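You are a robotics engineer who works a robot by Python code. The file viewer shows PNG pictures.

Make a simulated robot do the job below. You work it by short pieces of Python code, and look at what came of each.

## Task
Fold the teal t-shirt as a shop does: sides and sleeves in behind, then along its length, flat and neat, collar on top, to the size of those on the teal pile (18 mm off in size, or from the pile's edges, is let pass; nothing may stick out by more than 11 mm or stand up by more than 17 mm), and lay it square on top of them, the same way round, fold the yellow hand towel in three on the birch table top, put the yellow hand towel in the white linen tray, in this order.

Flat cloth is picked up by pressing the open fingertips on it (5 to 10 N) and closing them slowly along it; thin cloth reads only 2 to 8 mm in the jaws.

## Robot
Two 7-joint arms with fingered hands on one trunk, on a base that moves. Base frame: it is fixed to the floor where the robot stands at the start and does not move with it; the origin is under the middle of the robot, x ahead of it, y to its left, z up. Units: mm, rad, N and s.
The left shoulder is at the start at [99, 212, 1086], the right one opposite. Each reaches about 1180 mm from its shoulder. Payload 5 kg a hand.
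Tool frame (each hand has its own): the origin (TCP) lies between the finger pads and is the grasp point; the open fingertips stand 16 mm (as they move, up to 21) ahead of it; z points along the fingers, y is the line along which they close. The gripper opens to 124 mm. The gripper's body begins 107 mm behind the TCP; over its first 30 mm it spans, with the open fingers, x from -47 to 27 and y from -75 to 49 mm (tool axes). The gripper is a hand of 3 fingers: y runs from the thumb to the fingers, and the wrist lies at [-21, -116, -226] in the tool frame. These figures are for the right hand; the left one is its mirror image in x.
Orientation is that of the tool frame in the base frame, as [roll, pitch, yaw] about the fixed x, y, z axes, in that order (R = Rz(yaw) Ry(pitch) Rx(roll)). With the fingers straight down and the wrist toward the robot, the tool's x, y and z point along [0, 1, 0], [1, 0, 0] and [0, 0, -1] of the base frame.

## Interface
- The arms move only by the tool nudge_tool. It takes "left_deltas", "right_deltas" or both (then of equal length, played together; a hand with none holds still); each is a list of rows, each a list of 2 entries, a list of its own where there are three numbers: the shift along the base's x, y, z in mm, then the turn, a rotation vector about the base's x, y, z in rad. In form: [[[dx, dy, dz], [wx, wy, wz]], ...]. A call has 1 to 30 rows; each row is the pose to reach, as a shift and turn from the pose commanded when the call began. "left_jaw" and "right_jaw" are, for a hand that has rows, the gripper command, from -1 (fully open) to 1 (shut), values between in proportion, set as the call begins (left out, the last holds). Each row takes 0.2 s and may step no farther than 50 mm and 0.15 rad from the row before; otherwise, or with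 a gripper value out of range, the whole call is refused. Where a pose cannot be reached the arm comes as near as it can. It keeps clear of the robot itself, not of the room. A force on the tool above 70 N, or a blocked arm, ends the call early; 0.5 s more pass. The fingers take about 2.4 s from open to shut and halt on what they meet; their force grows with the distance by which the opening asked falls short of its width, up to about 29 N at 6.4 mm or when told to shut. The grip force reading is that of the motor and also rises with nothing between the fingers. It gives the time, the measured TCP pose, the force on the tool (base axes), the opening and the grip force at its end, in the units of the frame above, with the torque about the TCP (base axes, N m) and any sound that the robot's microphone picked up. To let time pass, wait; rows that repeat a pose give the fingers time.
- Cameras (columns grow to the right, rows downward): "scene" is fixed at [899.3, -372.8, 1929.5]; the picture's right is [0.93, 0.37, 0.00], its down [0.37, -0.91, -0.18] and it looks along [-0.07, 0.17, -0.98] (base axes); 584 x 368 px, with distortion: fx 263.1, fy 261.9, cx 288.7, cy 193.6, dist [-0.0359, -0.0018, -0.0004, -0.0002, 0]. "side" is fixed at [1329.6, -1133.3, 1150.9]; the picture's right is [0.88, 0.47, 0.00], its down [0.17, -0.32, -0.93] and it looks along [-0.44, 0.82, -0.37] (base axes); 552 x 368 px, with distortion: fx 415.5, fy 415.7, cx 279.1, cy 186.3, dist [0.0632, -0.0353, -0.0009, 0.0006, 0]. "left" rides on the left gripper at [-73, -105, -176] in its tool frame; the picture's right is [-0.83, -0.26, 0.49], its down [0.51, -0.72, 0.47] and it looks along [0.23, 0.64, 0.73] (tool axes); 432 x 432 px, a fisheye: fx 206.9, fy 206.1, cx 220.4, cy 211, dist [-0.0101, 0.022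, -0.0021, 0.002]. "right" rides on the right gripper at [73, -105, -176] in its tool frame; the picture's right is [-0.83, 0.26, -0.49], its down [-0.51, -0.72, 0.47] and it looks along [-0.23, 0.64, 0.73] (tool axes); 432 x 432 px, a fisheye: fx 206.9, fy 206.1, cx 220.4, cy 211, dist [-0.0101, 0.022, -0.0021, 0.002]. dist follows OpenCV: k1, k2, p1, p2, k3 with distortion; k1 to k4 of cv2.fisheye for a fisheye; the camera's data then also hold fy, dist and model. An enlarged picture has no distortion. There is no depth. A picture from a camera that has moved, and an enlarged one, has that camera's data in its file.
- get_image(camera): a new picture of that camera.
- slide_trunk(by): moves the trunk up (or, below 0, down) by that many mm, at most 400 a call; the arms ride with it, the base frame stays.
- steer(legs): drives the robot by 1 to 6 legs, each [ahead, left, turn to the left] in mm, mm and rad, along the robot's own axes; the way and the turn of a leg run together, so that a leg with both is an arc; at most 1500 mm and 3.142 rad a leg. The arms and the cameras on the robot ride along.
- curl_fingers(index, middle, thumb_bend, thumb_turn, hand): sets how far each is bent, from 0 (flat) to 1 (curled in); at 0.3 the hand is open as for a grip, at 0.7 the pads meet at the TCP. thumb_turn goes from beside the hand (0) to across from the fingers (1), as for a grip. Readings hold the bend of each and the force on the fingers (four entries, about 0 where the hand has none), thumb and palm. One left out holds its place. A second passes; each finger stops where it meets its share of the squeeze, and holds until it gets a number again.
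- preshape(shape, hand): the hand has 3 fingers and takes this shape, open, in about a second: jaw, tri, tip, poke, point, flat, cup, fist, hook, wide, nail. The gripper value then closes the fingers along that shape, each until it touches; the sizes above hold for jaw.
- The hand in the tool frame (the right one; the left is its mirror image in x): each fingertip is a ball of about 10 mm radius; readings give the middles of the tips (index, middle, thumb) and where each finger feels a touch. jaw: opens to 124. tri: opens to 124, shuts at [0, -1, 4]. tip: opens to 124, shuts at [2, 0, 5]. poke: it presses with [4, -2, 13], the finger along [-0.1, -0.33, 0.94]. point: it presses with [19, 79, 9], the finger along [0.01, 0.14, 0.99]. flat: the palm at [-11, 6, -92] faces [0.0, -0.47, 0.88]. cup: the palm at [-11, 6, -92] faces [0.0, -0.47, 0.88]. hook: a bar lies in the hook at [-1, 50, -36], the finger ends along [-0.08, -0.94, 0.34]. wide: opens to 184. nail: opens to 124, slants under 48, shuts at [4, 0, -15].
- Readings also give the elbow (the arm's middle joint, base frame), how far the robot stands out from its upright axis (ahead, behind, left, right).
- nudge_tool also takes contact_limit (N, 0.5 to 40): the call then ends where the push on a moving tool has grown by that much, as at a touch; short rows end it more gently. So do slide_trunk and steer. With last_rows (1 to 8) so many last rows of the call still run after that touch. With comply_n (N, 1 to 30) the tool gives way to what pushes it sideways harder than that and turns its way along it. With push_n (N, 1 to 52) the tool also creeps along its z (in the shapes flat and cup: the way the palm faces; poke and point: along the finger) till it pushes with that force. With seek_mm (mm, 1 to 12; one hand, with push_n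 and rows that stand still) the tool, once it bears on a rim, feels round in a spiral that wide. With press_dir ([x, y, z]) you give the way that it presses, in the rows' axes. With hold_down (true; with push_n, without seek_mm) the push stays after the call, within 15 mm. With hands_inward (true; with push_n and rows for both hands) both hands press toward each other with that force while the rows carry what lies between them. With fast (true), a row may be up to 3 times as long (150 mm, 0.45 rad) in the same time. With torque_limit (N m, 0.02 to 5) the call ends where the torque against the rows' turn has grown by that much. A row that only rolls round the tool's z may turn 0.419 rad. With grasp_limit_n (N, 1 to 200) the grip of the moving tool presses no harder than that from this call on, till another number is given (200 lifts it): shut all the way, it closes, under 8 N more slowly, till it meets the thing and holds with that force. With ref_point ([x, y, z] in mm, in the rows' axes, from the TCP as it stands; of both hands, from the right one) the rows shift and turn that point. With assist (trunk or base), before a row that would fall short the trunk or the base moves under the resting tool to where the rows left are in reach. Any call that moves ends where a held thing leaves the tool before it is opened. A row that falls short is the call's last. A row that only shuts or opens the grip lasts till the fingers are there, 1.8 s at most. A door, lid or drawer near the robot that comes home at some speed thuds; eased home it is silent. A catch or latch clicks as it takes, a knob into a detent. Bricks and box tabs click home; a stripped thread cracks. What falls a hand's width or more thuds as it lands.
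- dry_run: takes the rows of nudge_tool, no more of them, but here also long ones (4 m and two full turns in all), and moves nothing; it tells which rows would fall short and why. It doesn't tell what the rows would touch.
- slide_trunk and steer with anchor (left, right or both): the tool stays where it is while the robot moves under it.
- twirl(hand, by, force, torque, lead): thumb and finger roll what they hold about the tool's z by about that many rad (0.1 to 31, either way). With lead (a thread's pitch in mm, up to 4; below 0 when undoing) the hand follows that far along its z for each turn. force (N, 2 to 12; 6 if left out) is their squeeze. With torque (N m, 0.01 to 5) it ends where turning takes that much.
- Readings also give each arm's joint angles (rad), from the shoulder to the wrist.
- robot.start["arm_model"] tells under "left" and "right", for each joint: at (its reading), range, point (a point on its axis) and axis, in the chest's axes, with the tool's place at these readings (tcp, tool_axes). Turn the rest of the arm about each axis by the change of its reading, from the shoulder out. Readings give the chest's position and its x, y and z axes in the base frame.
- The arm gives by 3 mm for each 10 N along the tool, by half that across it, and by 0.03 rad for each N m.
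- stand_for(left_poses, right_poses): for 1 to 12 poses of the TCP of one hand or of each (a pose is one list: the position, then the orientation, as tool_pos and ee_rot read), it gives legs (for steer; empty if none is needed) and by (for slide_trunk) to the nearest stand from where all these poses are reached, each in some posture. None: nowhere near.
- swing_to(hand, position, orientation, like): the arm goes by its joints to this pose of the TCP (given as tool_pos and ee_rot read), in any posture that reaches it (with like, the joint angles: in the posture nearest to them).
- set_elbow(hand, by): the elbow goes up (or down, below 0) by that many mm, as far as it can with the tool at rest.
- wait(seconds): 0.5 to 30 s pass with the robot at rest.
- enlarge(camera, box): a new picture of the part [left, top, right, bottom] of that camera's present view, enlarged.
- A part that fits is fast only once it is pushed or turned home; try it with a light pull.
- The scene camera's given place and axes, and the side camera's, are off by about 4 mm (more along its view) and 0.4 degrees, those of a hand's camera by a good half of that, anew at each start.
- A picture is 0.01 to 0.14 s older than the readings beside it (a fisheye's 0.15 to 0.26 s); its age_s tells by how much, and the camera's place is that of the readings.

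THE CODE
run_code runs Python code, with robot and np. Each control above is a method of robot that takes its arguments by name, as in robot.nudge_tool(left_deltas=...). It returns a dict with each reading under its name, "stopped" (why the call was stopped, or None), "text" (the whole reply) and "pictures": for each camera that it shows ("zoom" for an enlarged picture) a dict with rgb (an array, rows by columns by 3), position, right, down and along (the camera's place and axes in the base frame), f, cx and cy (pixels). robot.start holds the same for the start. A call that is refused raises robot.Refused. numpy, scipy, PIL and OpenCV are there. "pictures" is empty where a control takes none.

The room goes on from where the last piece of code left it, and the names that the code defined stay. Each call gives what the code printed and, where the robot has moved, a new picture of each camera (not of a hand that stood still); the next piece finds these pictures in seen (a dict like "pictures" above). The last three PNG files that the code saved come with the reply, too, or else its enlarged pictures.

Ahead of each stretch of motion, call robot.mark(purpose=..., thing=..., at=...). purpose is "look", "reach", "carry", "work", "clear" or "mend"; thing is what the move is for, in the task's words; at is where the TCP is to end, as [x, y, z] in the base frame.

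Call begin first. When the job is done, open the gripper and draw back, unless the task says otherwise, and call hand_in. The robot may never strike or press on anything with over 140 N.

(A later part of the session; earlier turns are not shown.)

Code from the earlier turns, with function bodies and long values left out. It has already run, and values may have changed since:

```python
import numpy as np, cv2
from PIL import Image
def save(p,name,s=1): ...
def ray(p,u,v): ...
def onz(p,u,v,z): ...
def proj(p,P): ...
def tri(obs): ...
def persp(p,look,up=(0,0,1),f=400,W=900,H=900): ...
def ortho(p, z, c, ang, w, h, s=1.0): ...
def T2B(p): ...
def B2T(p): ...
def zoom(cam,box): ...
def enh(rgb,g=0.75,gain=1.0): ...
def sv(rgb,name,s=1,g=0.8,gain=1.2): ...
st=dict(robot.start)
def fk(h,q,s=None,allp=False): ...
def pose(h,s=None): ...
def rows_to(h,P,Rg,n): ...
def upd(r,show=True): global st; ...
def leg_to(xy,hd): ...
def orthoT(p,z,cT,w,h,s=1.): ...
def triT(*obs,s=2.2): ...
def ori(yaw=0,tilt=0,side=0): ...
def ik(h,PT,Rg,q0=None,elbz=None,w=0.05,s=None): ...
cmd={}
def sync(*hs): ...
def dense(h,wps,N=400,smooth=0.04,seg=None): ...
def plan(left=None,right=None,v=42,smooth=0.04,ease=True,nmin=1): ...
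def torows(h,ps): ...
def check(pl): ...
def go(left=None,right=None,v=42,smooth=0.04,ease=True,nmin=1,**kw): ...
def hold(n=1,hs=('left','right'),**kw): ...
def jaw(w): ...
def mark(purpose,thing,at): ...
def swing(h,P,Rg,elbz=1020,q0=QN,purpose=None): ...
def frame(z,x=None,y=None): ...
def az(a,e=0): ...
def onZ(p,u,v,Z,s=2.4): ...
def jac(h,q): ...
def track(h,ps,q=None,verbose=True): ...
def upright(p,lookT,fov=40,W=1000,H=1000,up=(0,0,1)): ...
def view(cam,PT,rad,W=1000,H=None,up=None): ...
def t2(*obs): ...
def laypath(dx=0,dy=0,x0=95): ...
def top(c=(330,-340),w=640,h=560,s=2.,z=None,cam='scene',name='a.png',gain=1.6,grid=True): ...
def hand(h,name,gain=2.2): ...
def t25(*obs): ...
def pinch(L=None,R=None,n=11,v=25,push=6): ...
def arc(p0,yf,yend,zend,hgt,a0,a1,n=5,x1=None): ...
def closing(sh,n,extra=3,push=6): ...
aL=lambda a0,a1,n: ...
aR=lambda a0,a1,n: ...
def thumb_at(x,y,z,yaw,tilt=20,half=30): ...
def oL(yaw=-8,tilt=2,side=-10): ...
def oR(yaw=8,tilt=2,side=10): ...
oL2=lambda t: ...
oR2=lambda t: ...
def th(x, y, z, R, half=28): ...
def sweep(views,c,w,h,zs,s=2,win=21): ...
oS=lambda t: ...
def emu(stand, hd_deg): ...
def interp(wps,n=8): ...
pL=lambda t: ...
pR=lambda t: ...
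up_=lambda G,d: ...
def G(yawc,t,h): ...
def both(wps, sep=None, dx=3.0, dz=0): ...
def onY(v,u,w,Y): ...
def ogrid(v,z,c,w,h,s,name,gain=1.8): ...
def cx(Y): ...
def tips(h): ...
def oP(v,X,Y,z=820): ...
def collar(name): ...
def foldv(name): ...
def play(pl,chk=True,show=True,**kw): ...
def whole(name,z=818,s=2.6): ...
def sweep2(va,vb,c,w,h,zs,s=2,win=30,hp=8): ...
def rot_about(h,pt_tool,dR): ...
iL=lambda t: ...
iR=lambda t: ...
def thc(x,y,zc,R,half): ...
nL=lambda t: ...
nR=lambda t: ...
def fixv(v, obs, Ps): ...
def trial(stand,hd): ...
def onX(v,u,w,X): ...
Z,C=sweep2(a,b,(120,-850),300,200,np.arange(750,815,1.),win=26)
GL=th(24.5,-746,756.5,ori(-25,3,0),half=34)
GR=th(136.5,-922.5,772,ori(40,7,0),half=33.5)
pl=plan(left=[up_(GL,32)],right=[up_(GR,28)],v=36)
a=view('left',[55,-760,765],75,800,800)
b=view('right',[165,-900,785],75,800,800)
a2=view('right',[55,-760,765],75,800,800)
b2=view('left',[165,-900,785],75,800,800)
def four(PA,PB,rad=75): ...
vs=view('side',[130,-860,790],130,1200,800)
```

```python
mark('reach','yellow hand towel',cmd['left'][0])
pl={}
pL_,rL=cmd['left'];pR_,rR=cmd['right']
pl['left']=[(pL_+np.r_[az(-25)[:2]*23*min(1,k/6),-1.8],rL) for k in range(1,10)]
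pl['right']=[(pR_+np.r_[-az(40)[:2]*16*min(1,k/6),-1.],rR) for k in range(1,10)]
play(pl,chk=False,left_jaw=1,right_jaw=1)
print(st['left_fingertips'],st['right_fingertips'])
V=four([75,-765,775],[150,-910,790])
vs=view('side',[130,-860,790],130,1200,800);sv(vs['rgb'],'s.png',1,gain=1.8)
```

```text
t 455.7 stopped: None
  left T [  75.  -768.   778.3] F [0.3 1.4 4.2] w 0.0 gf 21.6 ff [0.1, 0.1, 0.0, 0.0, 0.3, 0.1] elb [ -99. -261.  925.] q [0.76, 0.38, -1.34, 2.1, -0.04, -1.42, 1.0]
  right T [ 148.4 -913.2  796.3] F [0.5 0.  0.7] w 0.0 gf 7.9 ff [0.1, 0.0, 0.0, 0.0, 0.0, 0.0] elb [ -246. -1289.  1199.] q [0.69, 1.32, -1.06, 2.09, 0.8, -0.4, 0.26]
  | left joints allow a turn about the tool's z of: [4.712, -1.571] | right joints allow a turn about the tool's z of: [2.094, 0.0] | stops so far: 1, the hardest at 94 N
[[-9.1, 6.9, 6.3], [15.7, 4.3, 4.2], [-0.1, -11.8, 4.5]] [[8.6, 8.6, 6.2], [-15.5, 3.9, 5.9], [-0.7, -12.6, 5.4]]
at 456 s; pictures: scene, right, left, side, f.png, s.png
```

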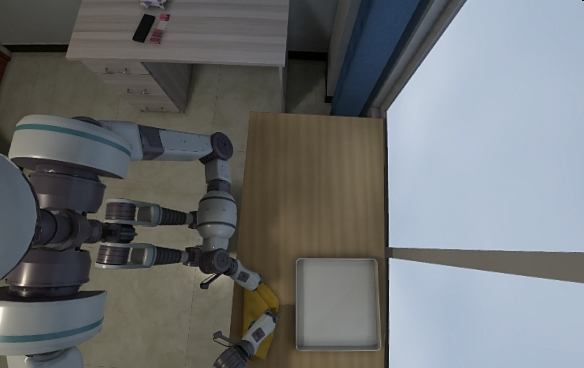

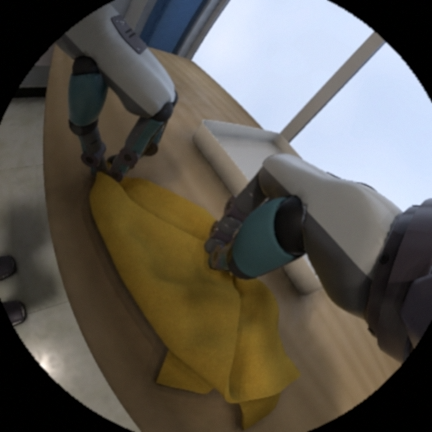

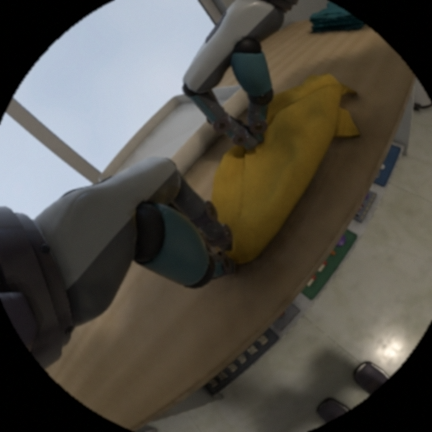

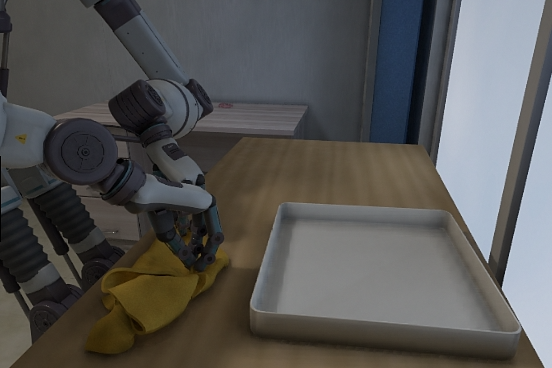

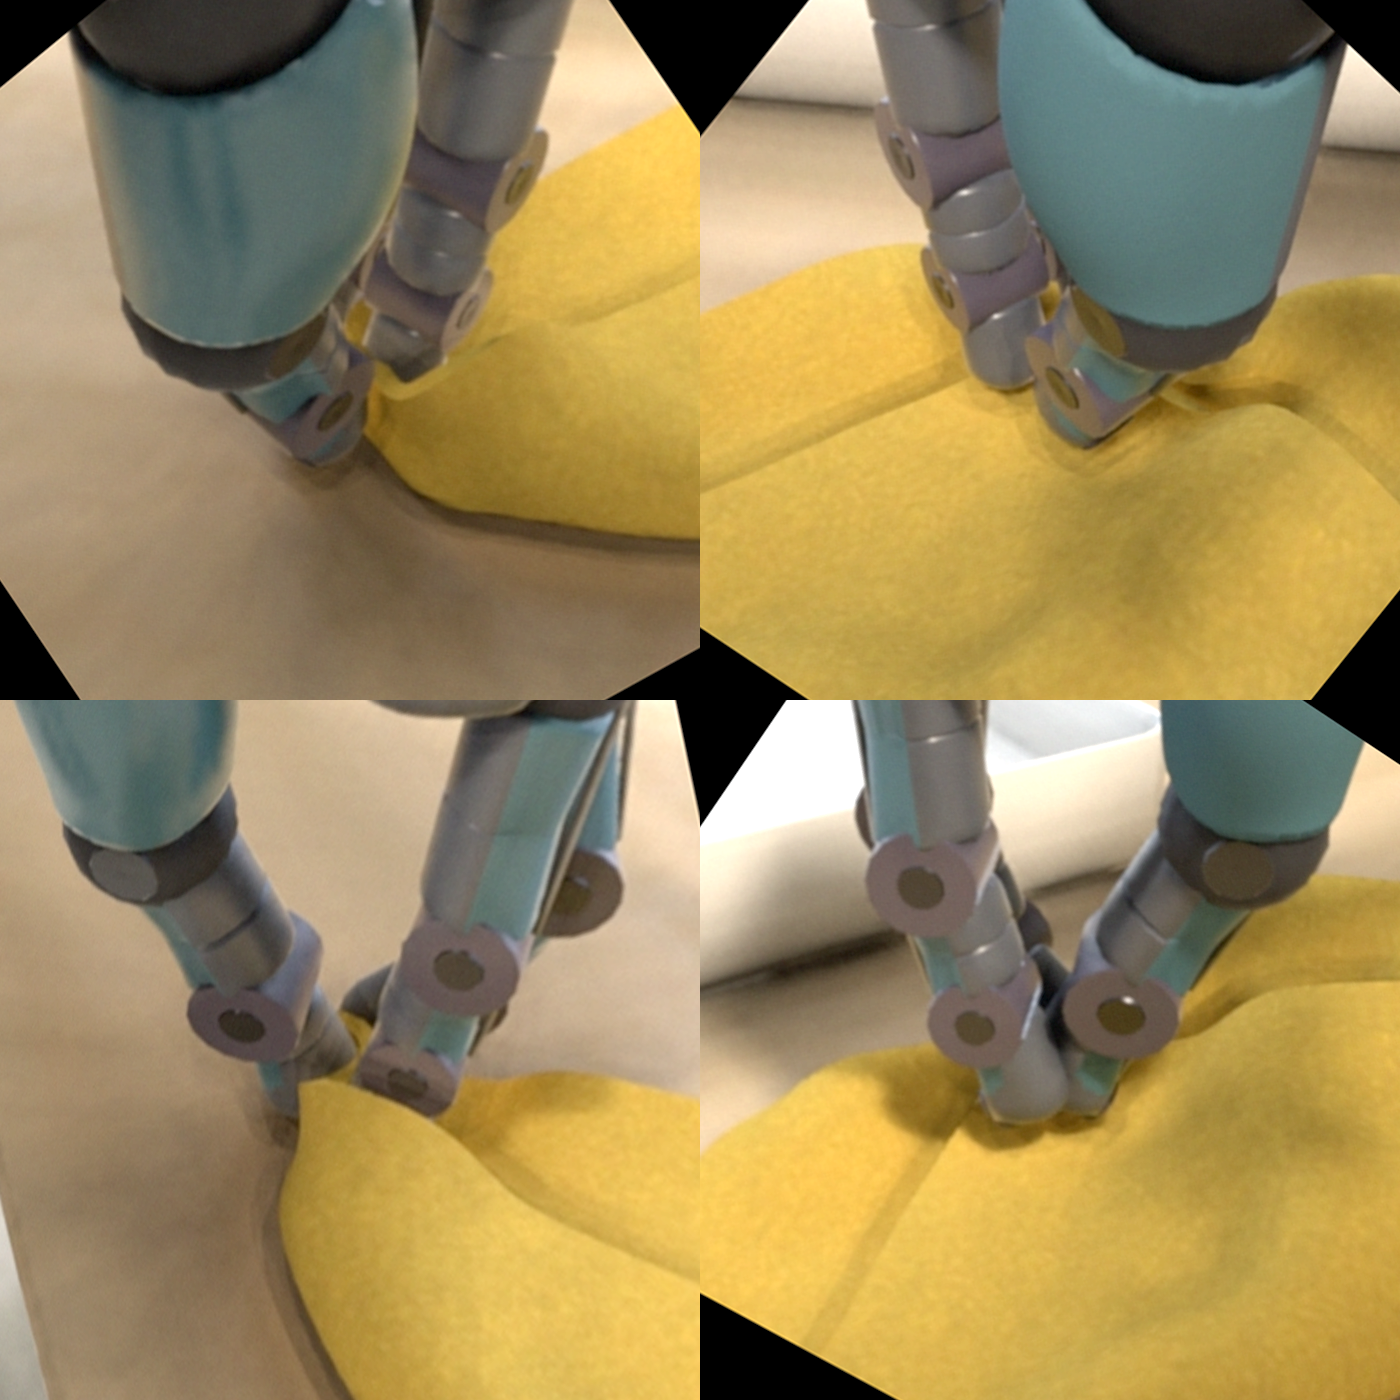

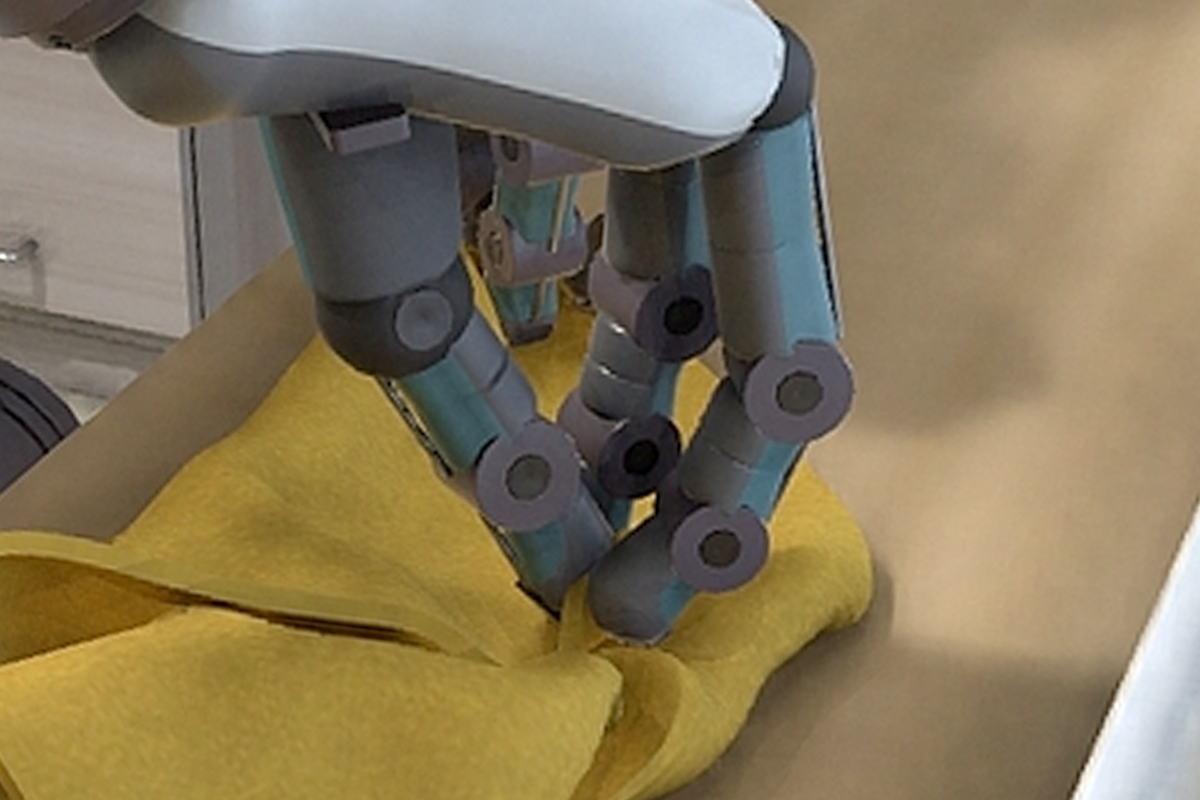

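```python
mark('carry','yellow hand towel',[120,-840,840])
pl={h:[(cmd[h][0]+[0,0,d],cmd[h][1]) for d in (0,0,8,20,34,45)] for h in('left','right')}
play(pl,chk=False)
print(st['left_fingertips'],st['right_fingertips'])
V=four([75,-765,805],[150,-910,825])
vs=view('side',[130,-860,810],150,1200,800);sv(vs['rgb'],'s.png',1,gain=1.8)
```

```text
t 458.0 stopped: None
  left T [  74.3 -768.2  820. ] F [-0.4 -0.1 -0.1] w 0.0 gf 21.9 ff [0.1, 0.1, 0.0, 0.0, 0.0, 0.0] elb [ -84. -268.  927.] q [0.79, 0.37, -1.31, 2.17, 0.01, -1.51, 0.98]
  right T [ 148.3 -912.7  839.9] F [-0.2 -0.3 -1.1] w 0.0 gf 21.6 ff [0.1, 0.0, 0.0, 0.0, 0.0, 0.1] elb [ -248. -1295.  1227.] q [0.73, 1.37, -1.03, 2.16, 0.86, -0.44, 0.26]
  | left joints allow a turn about the tool's z of: [4.712, -1.396] | right joints allow a turn about the tool's z of: [1.92, 0.0] | stops so far: 1, the hardest at 94 N
[[-12.2, 4.8, 5.7], [15.0, 3.3, 4.3], [-1.2, -11.8, 3.9]] [[9.4, 1.0, 3.4], [-15.9, 4.3, 4.1], [-0.4, -5.5, 3.1]]
at 458 s; pictures: scene, right, left, side, f.png, s.png
```

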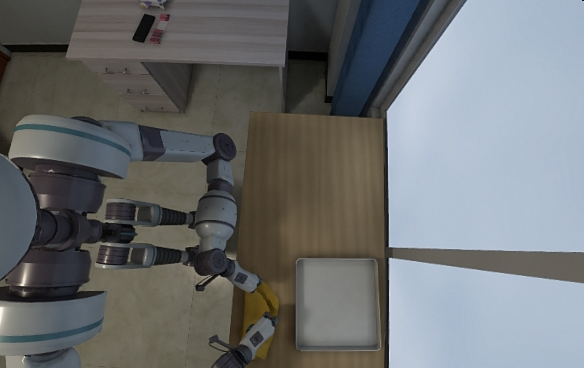

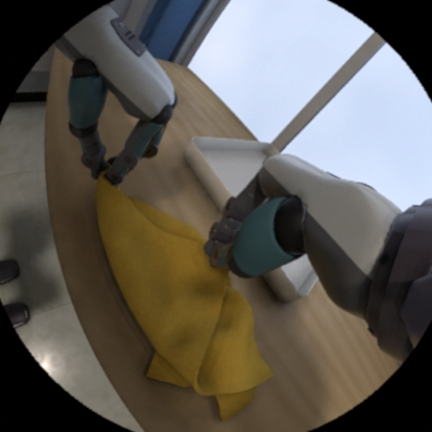

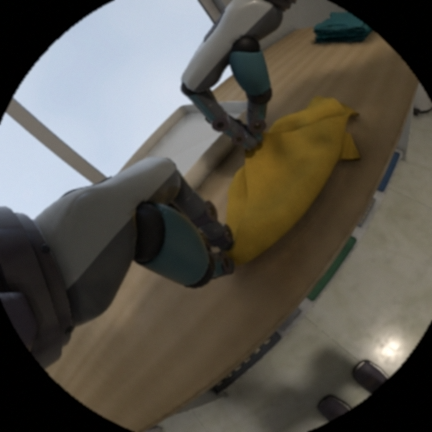

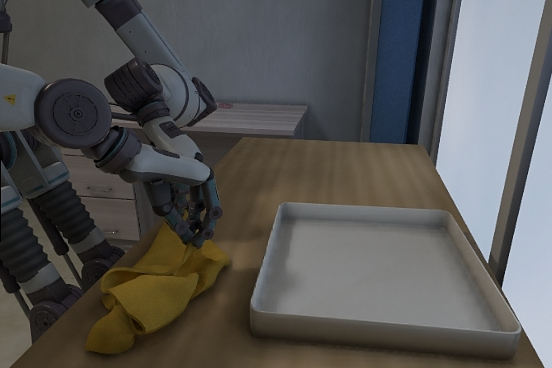

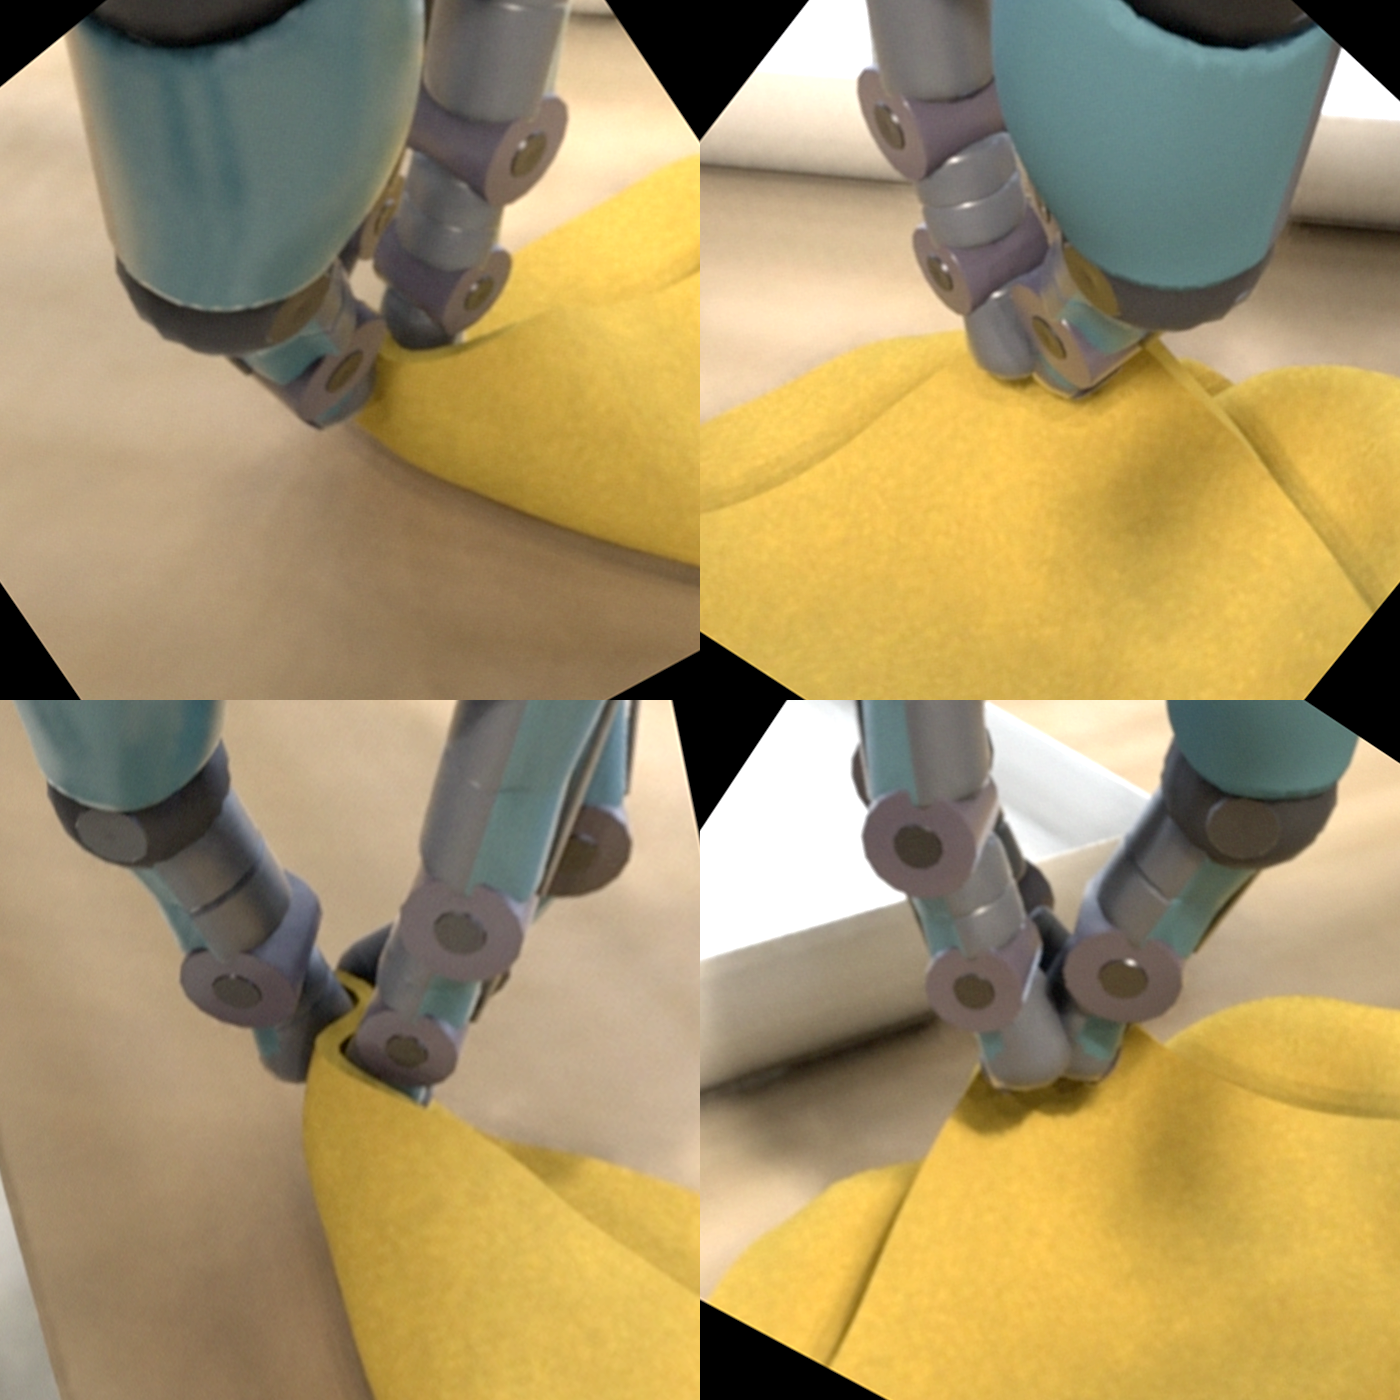

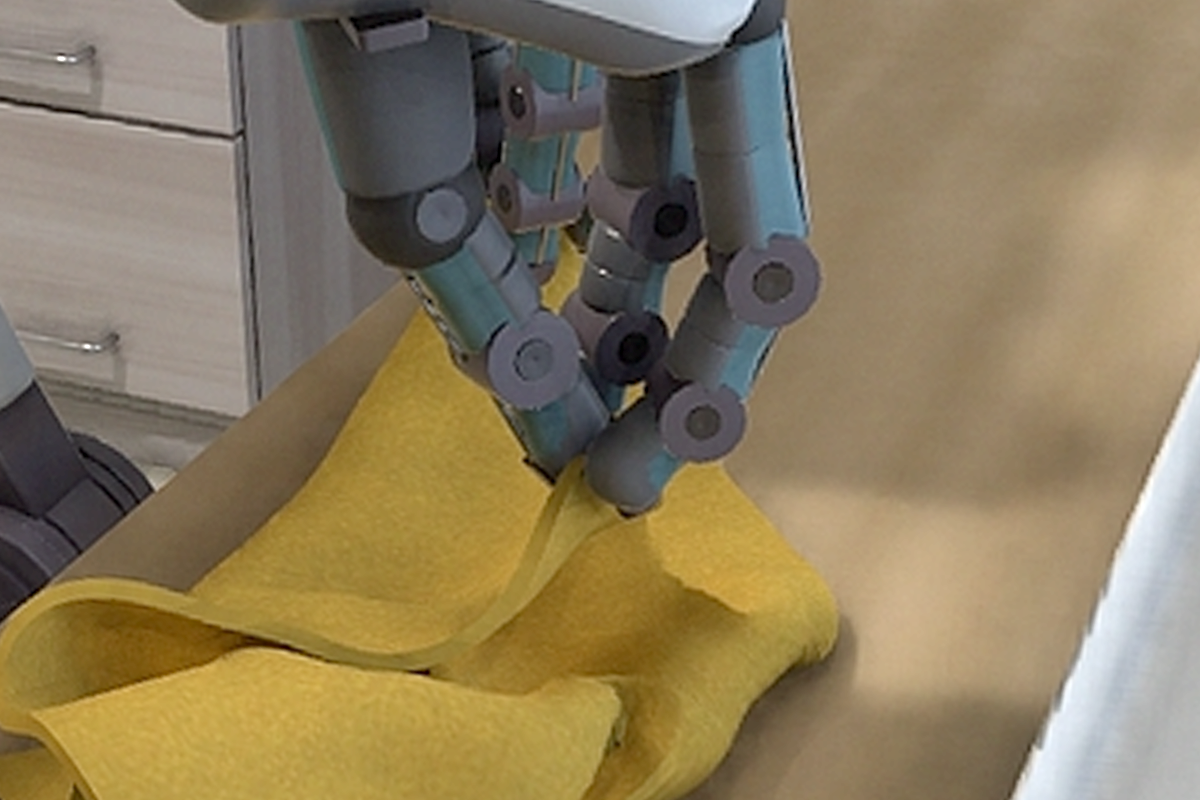

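```python
Lw=[([125,-715,950],ori(-14,5,0)),([225,-530,1120],ori(-6,18,0)),([360,-332,1255],ori(-4,26,0))]
Rw=[([165,-900,955],ori(24,8,0)),([230,-735,1125],ori(10,18,0)),([360,-545,1255],ori(4,26,0))]
pl=plan(left=Lw,right=Rw,v=36)
print(len(pl['left']),check(pl));o=track('left',pl['left']);o2=track('right',pl['right'])
print([ (int(x[1]),round(x[0][3],2),round(x[0][5],2)) for x in o]);print([ (int(x[1]),round(x[0][3],2),round(x[0][5],2)) for x in o2])
print([int(np.linalg.norm(p[0]-q[0])) for p,q in zip(pl['left'],pl['right'])])
```

```text
21 (True, 'every row is in reach\nleft fingertips at the last pose, as now bent (base frame): [[948.0, -68.0, 1253.0], [938.0, -43.0, 1254.0], [930.0, -61.0, 1247.0]]\nright fingertips at the last pose, as now bent (base frame): [[1005.0, -250.0, 1253.0], [1018.0, -274.0, 1253.0], [1003.0, -262.0, 1250.0]]')
left end q [1.09, 0.96, -0.4, 2.18, 0.69, -1.37, 0.69] elb [ -82.  -26. 1152.] min elb z 934 max err 0.0
right end q [1.48, 0.32, -0.98, 2.05, 0.29, -1.76, 1.03] elb [ 121. -956. 1174.] min elb z 1120 max err 0.0
[(0, np.float64(2.18), np.float64(-1.53)), (0, np.float64(2.22), np.float64(-1.59)), (0, np.float64(2.26), np.float64(-1.66)), (0, np.float64(2.29), np.float64(-1.73)), (0, np.float64(2.32), np.float64(-1.79)), (0, np.float64(2.36), np.float64(-1.8)), (0, np.float64(2.39), np.float64(-1.81)), (0, np.float64(2.42), np.float64(-1.8)), (0, np.float64(2.44), np.float64(-1.8)), (0, np.float64(2.46), np.float64(-1.79)), (0, np.float64(2.47), np.float64(-1.77)), (0, np.float64(2.47), np.float64(-1.75)), (0, np.float64(2.46), np.float64(-1.71)), (0, np.float64(2.44), np.float64(-1.67)), (0, np.float64(2.41), np.float64(-1.62)), (0, np.float64(2.38), np.float64(-1.57)), (0, np.float64(2.34), np.float64(-1.52)), (0, np.float64(2.3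), np.float64(-1.47)), (0, np.float64(2.25), np.float64(-1.42)), (0, np.float64(2.2), np.float64(-1.39)), (0, np.float64(2.18), np.float64(-1.37))]
[(0, np.float64(2.17), np.float64(-0.47)), (0, np.float64(2.22), np.float64(-0.52)), (0, np.float64(2.27), np.float64(-0.58)), (0, np.float64(2.31), np.float64(-0.66)), (0, np.float64(2.36), np.float64(-0.76)), (0, np.float64(2.39), np.float64(-0.85)), (0, np.float64(2.42), np.float64(-0.95)), (0, np.float64(2.44), np.float64(-1.06)), (0, np.float64(2.46), np.float64(-1.18)), (0, np.float64(2.47), np.float64(-1.29)), (0, np.float64(2.47), np.float64(-1.39)), (0, np.float64(2.47), np.float64(-1.5)), (0, np.float64(2.44), np.float64(-1.58)), (0, np.float64(2.4), np.float64(-1.63)), (0, np.float64(2.36), np.float64(-1.68)), (0, np.float64(2.31), np.float64(-1.71)), (0, np.float64(2.25), np.float64(-1.73)), (0, np.float64(2.19), np.float64(-1.75)), (0, np.float64(2.13), np.float64(-1.76)), (0, np.float64(2.07), np.float64(-1.76)), (0, np.float64(2.05), np.float64(-1.76))]
[165, 169, 175, 181, 187, 190, 192, 194, 196, 199, 201, 203, 205, 206, 207, 208, 209, 210, 211, 212, 213]
at 458 s; pictures: scene, side
```

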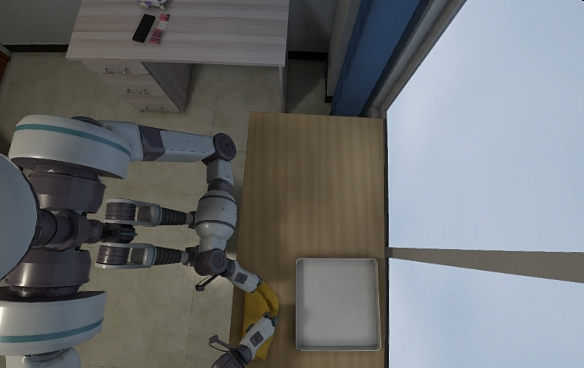

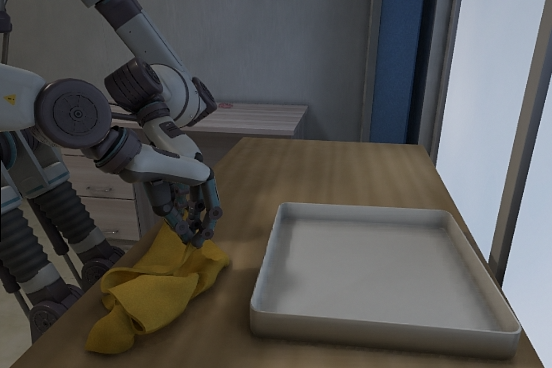

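```python
mark('carry','yellow hand towel',[360,-440,1255])
play(pl,chk=False)
print(st['left_fingertips'],st['right_fingertips'])
vs=view('side',[350,-440,1020],330,1000,1000);sv(vs['rgb'],'s.png',1,gain=1.8)
a=view('left',[370,-440,1100],260,900,900);b=view('right',[370,-440,1100],260,900,900)
Image.fromarray(np.hstack([enh(a['rgb'],0.8,2.),enh(b['rgb'],0.8,2.)])).save('ab.png')
```

```text
t 462.7 stopped: None
  left T [ 359.  -331.5 1257.1] F [ 1.3 -2.4 -0.9] w 0.0 gf 21.8 ff [0.0, 0.1, 0.1, 0.1, 0.0, 0.0] elb [ -82.  -22. 1157.] q [1.1, 0.97, -0.41, 2.18, 0.71, -1.37, 0.69]
  right T [ 361.  -543.  1254.6] F [-0.4  2.4  0.6] w 0.0 gf 22.1 ff [0.1, 0.0, 0.0, 0.0, 0.0, 0.1] elb [ 124. -957. 1182.] q [1.5, 0.32, -0.99, 2.05, 0.31, -1.76, 1.04]
  | left joints allow a turn about the tool's z of: [3.84, -0.873] | right joints allow a turn about the tool's z of: [0.349, -4.189] | stops so far: 1, the hardest at 94 N
[[-12.9, 5.9, 5.7], [14.9, 4.2, 5.0], [-1.4, -10.0, 4.2]] [[10.4, 2.3, 4.1], [-15.9, 4.3, 4.1], [-0.4, -5.5, 3.1]]
at 464 s; pictures: scene, right, left, side, s.png, ab.png
```

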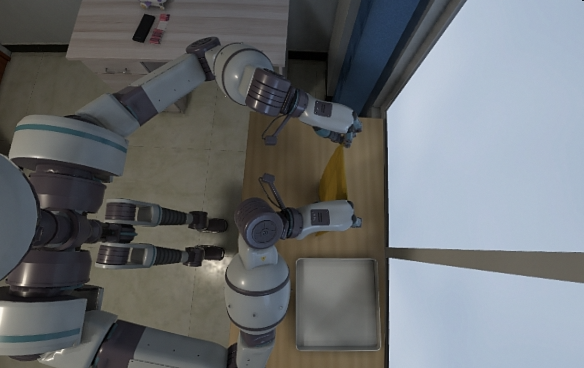

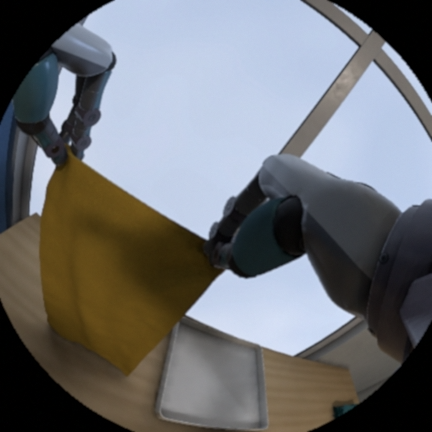

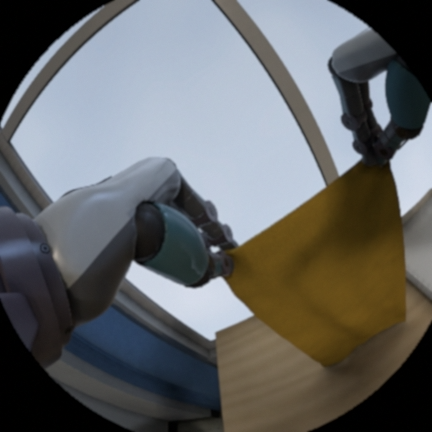

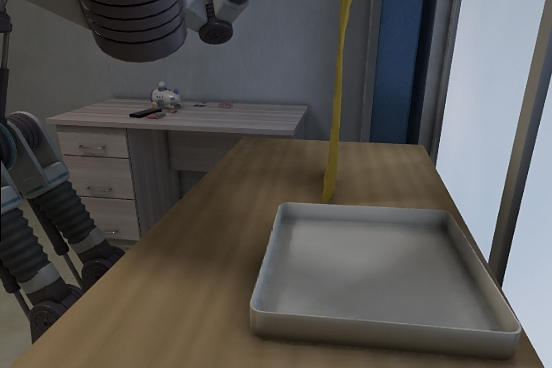

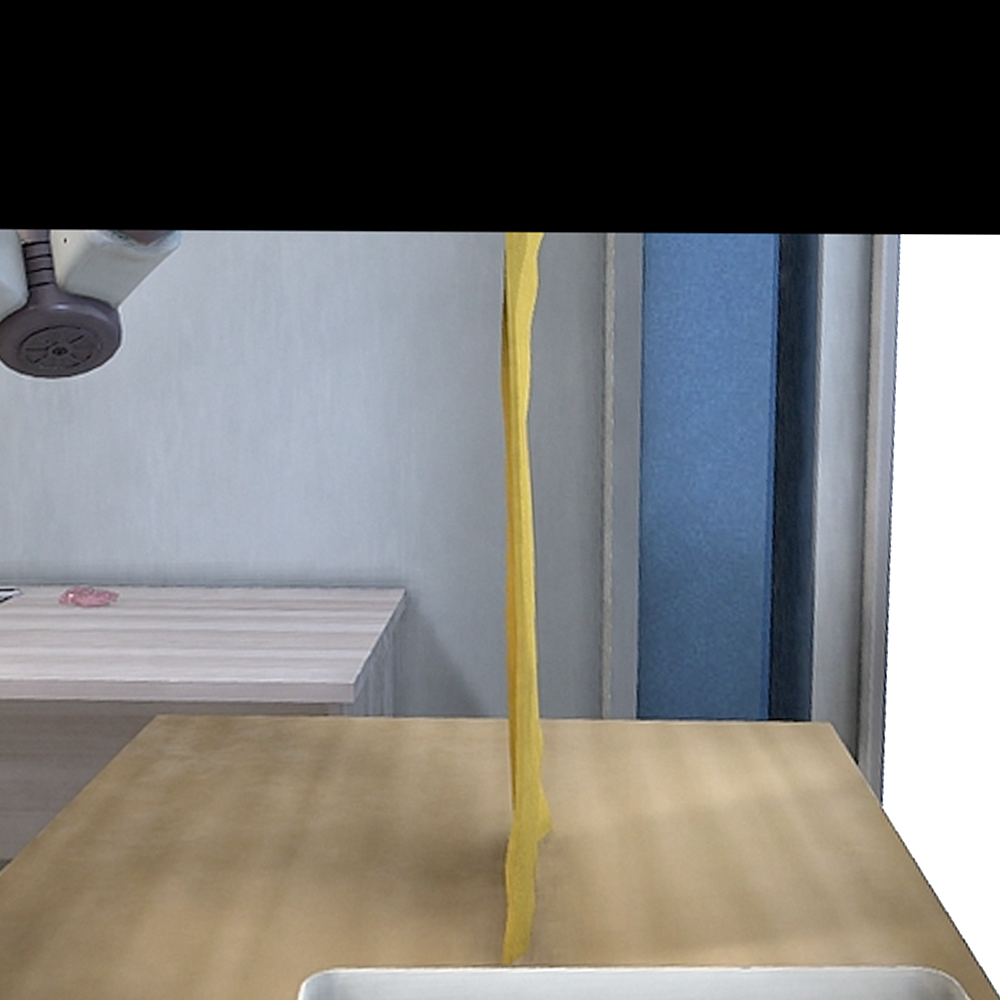

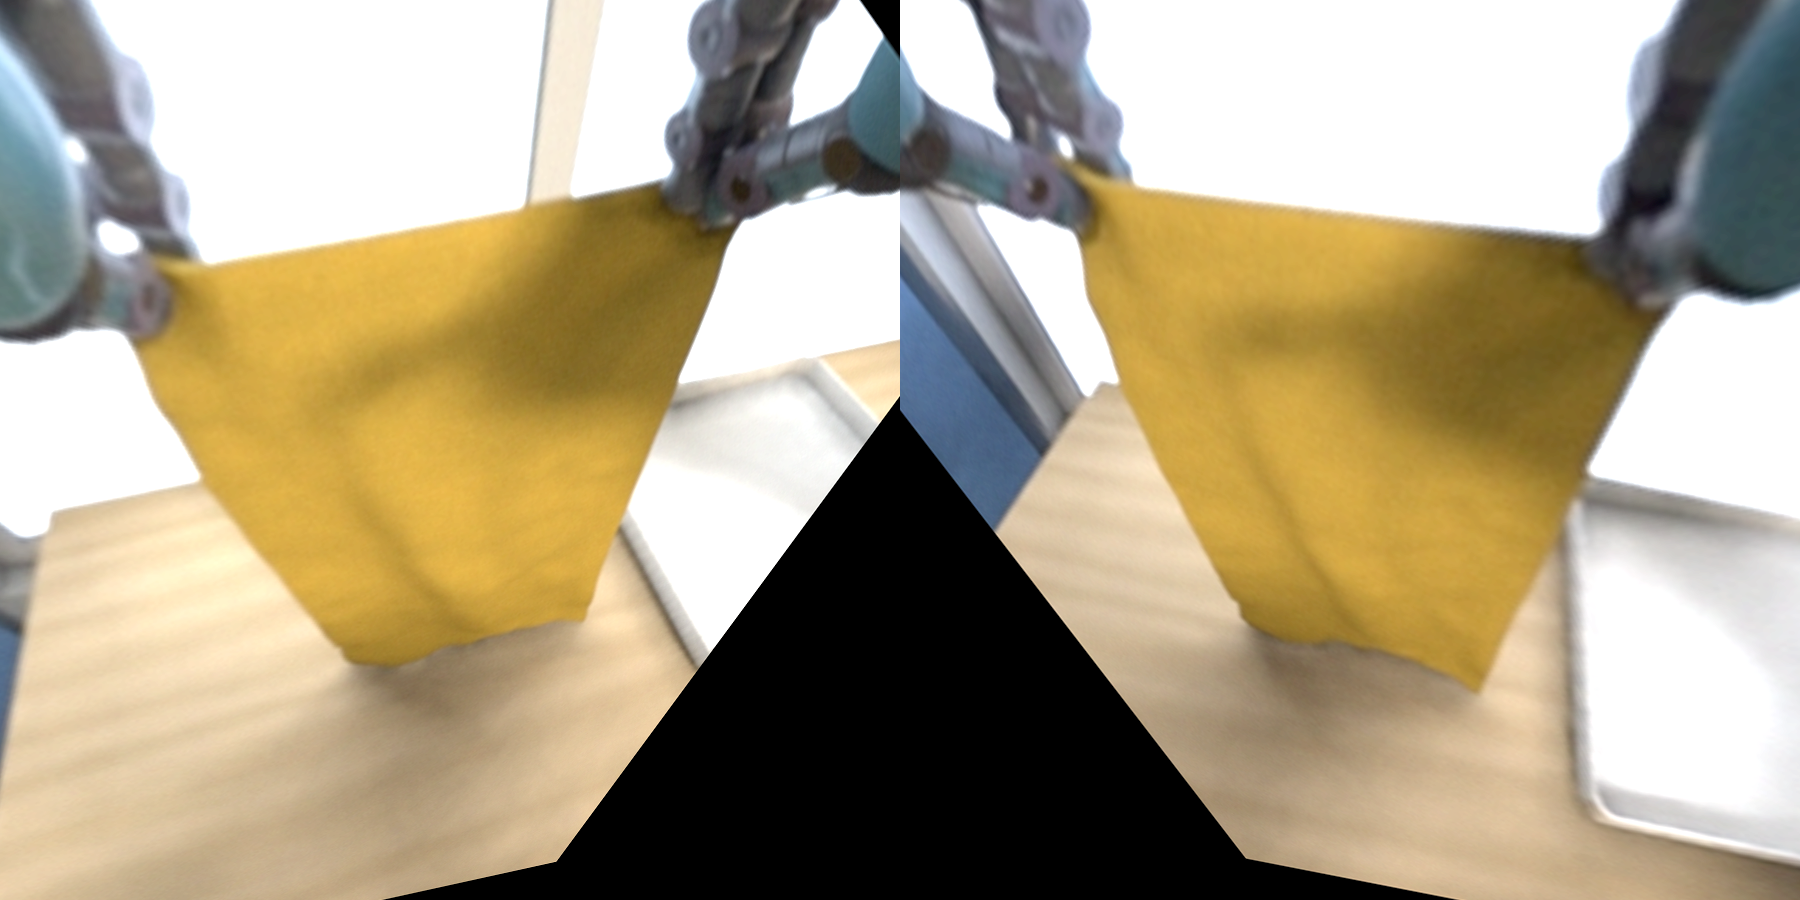

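```python
print('BR',t2((a,585,621),(b,579,693)),t2((a,585,621),(b,579,693),(vs,510,964)))
print('BL',t2((a,345,657),(b,342,615)),t2((a,345,657),(b,342,615),(vs,548,832)))
def orthoX(v,X,c,w,h,s):
    Ys=c[0]+w/2-(np.arange(int(w*s))+.5)/s;Zs=c[1]+h/2-(np.arange(int(h*s))+.5)/s
    YY,ZZ=np.meshgrid(Ys,Zs);P=np.stack([np.full(YY.size,X),YY.ravel(),ZZ.ravel()],1)
    q=proj(v,T2B(P)).reshape(*YY.shape,2).astype(np.float32);im=enh(cv2.remap(v['rgb'],q[...,0],q[...,1],cv2.INTER_LINEAR),0.8,2.).copy()
    for Y in np.arange(np.ceil((c[0]-w/2)/50)*50,c[0]+w/2,50):
        cv2.putText(im,str(int(Y)),(int((c[0]+w/2-Y)*s)-20,12),0,0.45,(255,0,0),1)
        for Z_ in np.arange(np.ceil((c[1]-h/2)/50)*50,c[1]+h/2,50):
            cv2.drawMarker(im,(int((c[0]+w/2-Y)*s),int((c[1]+h/2-Z_)*s)),(255,0,0),cv2.MARKER_CROSS,7,1);cv2.putText(im,str(int(Z_)),(0,int((c[1]+h/2-Z_)*s)),0,0.45,(255,0,0),1)
    return im
Image.fromarray(np.hstack([orthoX(v,365,(-440,1030),340,540,2) for v in(a,b)])).save('o.png')
```

```text
BR (array([ 337.3, -574.6,  792.5]), [2.7, 2.7]) (array([ 351.3, -582.2,  759.1]), [3.7, 8.0, 10.0])
BL (array([ 351.8, -335.4,  818.4]), [4.9, 4.9]) (array([ 375.4, -322.7,  751.7]), [5.5, 9.9, 6.6])
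at 464 s; pictures: o.png
```

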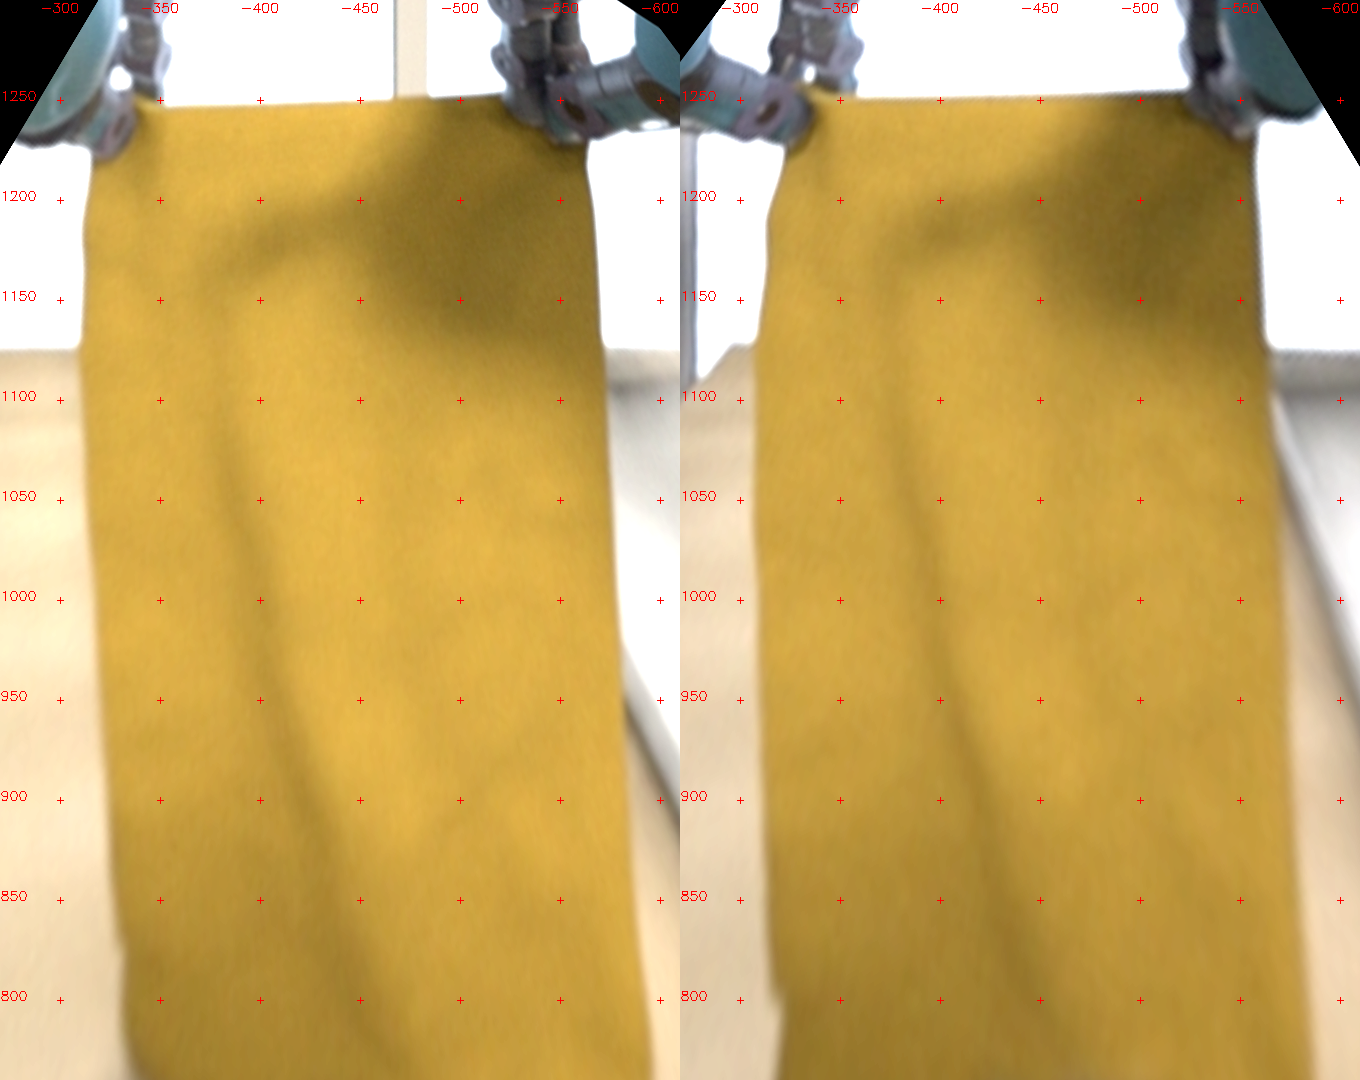

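```python
vs2=view('side',[360,-480,790],110,1000,1000);sv(vs2['rgb'],'s.png',1,gain=1.8)
a2=view('left',[360,-450,770],170,900,900,up=(1,0,0));b2=view('right',[360,-450,770],170,900,900,up=(1,0,0))
Image.fromarray(np.hstack([ogrid(v,758,(360,-450),340,200,2.5,None,gain=2.2) for v in(a2,b2)])).save('ab.png')
def onY(v,u,w,Y):
    p1=onZ(v,u,w,800,s=1);c=B2T(v['position']);return c+(p1-c)*(Y-c[1])/(p1[1]-c[1])
print(onY(vs,510,964,-580),onY(vs,548,832,-325))
```

```text
[ 361.  -580.   760.6] [ 382.  -325.   753.8]
at 464 s; pictures: s.png, ab.png
```

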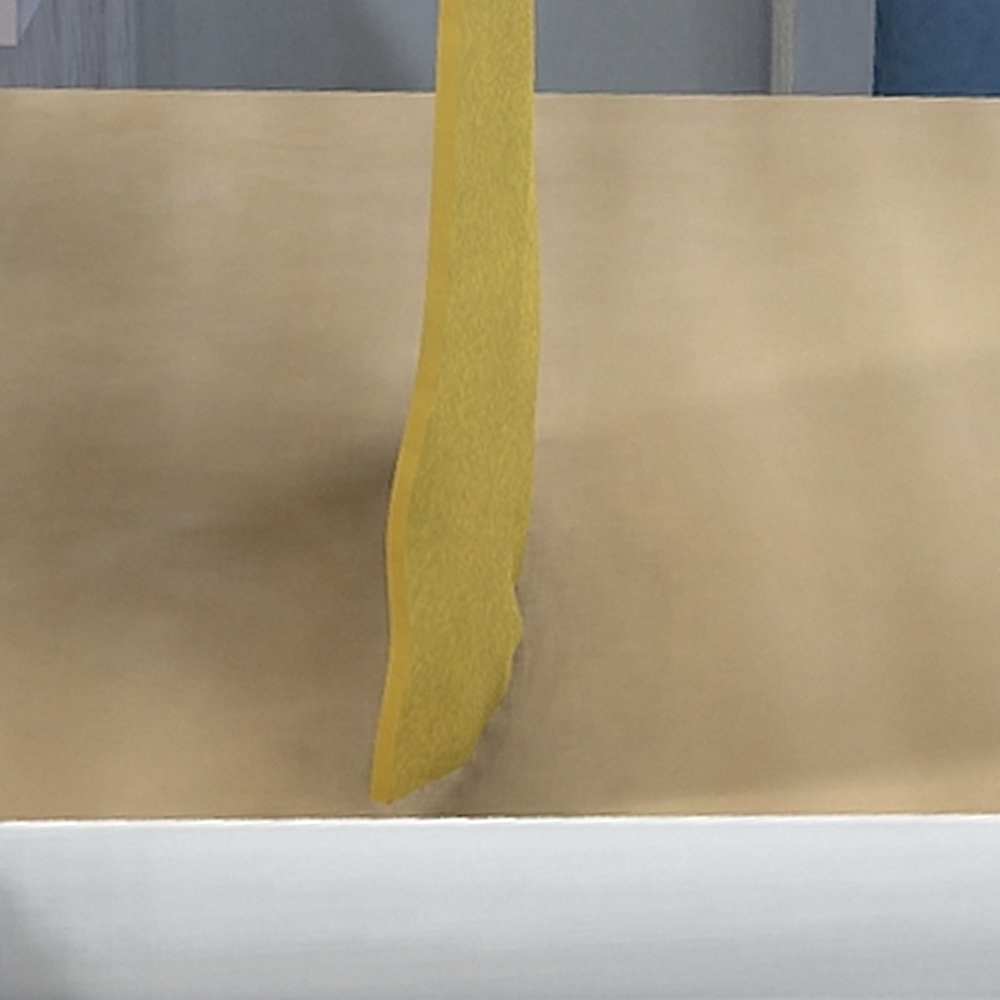

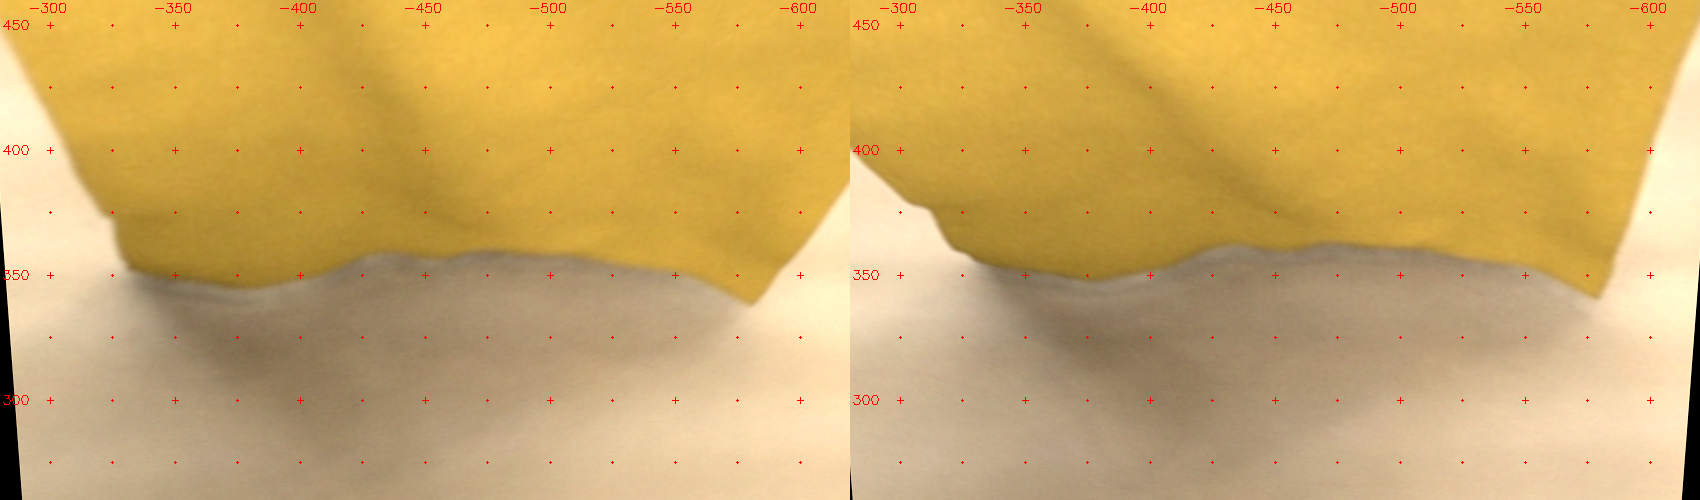

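```python
def two(wps,sep=207,yc=-437,dyaw=4):
    L=[];R=[]
    for x,z,t,dx,dz in wps:
        L.append(([x+dx/2,yc+sep/2,z+dz/2],ori(-dyaw,t,0)));R.append(([x-dx/2,yc-sep/2,z-dz/2],ori(dyaw,t,0)))
    return dict(left=L,right=R)
p1=plan(**two([(420,1282,26,0,8),(550,1280,26,0,8)]),v=30)
play(p1,show=False)
p2=plan(**two([(522,1254,25,0,8),(400,1137,20,0,8),(205,942,10,0,8)]),v=30)
track('left',p2['left']);track('right',p2['right'])
mark('work','yellow hand towel',[205,-437,942])
play(p2)
vs=view('side',[350,-440,820],260,1400,800);sv(vs['rgb'],'s.png',1,gain=1.8)
T1=top((360,-440),460,560,2,760,'scene','t.png')
```

```text
left end q [0.42, 1.14, -0.44, 2.35, 0.43, -1.13, 0.93] elb [-249.   21. 1122.] min elb z 1107 max err 0.0
right end q [1.05, 0.41, -1.24, 2.19, 0.09, -1.72, 1.23] elb [   3. -993. 1011.] min elb z 1011 max err 0.0
t 470.9 stopped: None
  left T [ 204.6 -335.9  944.8] F [ 0.2 -1.  -0.4] w 0.0 gf 22.0 ff [0.1, 0.0, 0.0, 0.0, 0.0, 0.0] elb [-243.   22. 1127.] q [0.44, 1.15, -0.47, 2.35, 0.42, -1.12, 0.96]
  right T [ 207.7 -540.8  935.6] F [-0.9  0.9  0.1] w 0.0 gf 21.9 ff [0.0, 0.0, 0.1, 0.1, 0.0, 0.1] elb [   2. -995. 1013.] q [1.06, 0.42, -1.25, 2.18, 0.09, -1.71, 1.24]
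  | left joints allow a turn about the tool's z of: [4.189, -1.047] | right joints allow a turn about the tool's z of: [1.222, -4.712] | stops so far: 1, the hardest at 94 N
at 471 s; pictures: scene, right, left, side, s.png, t.png
```

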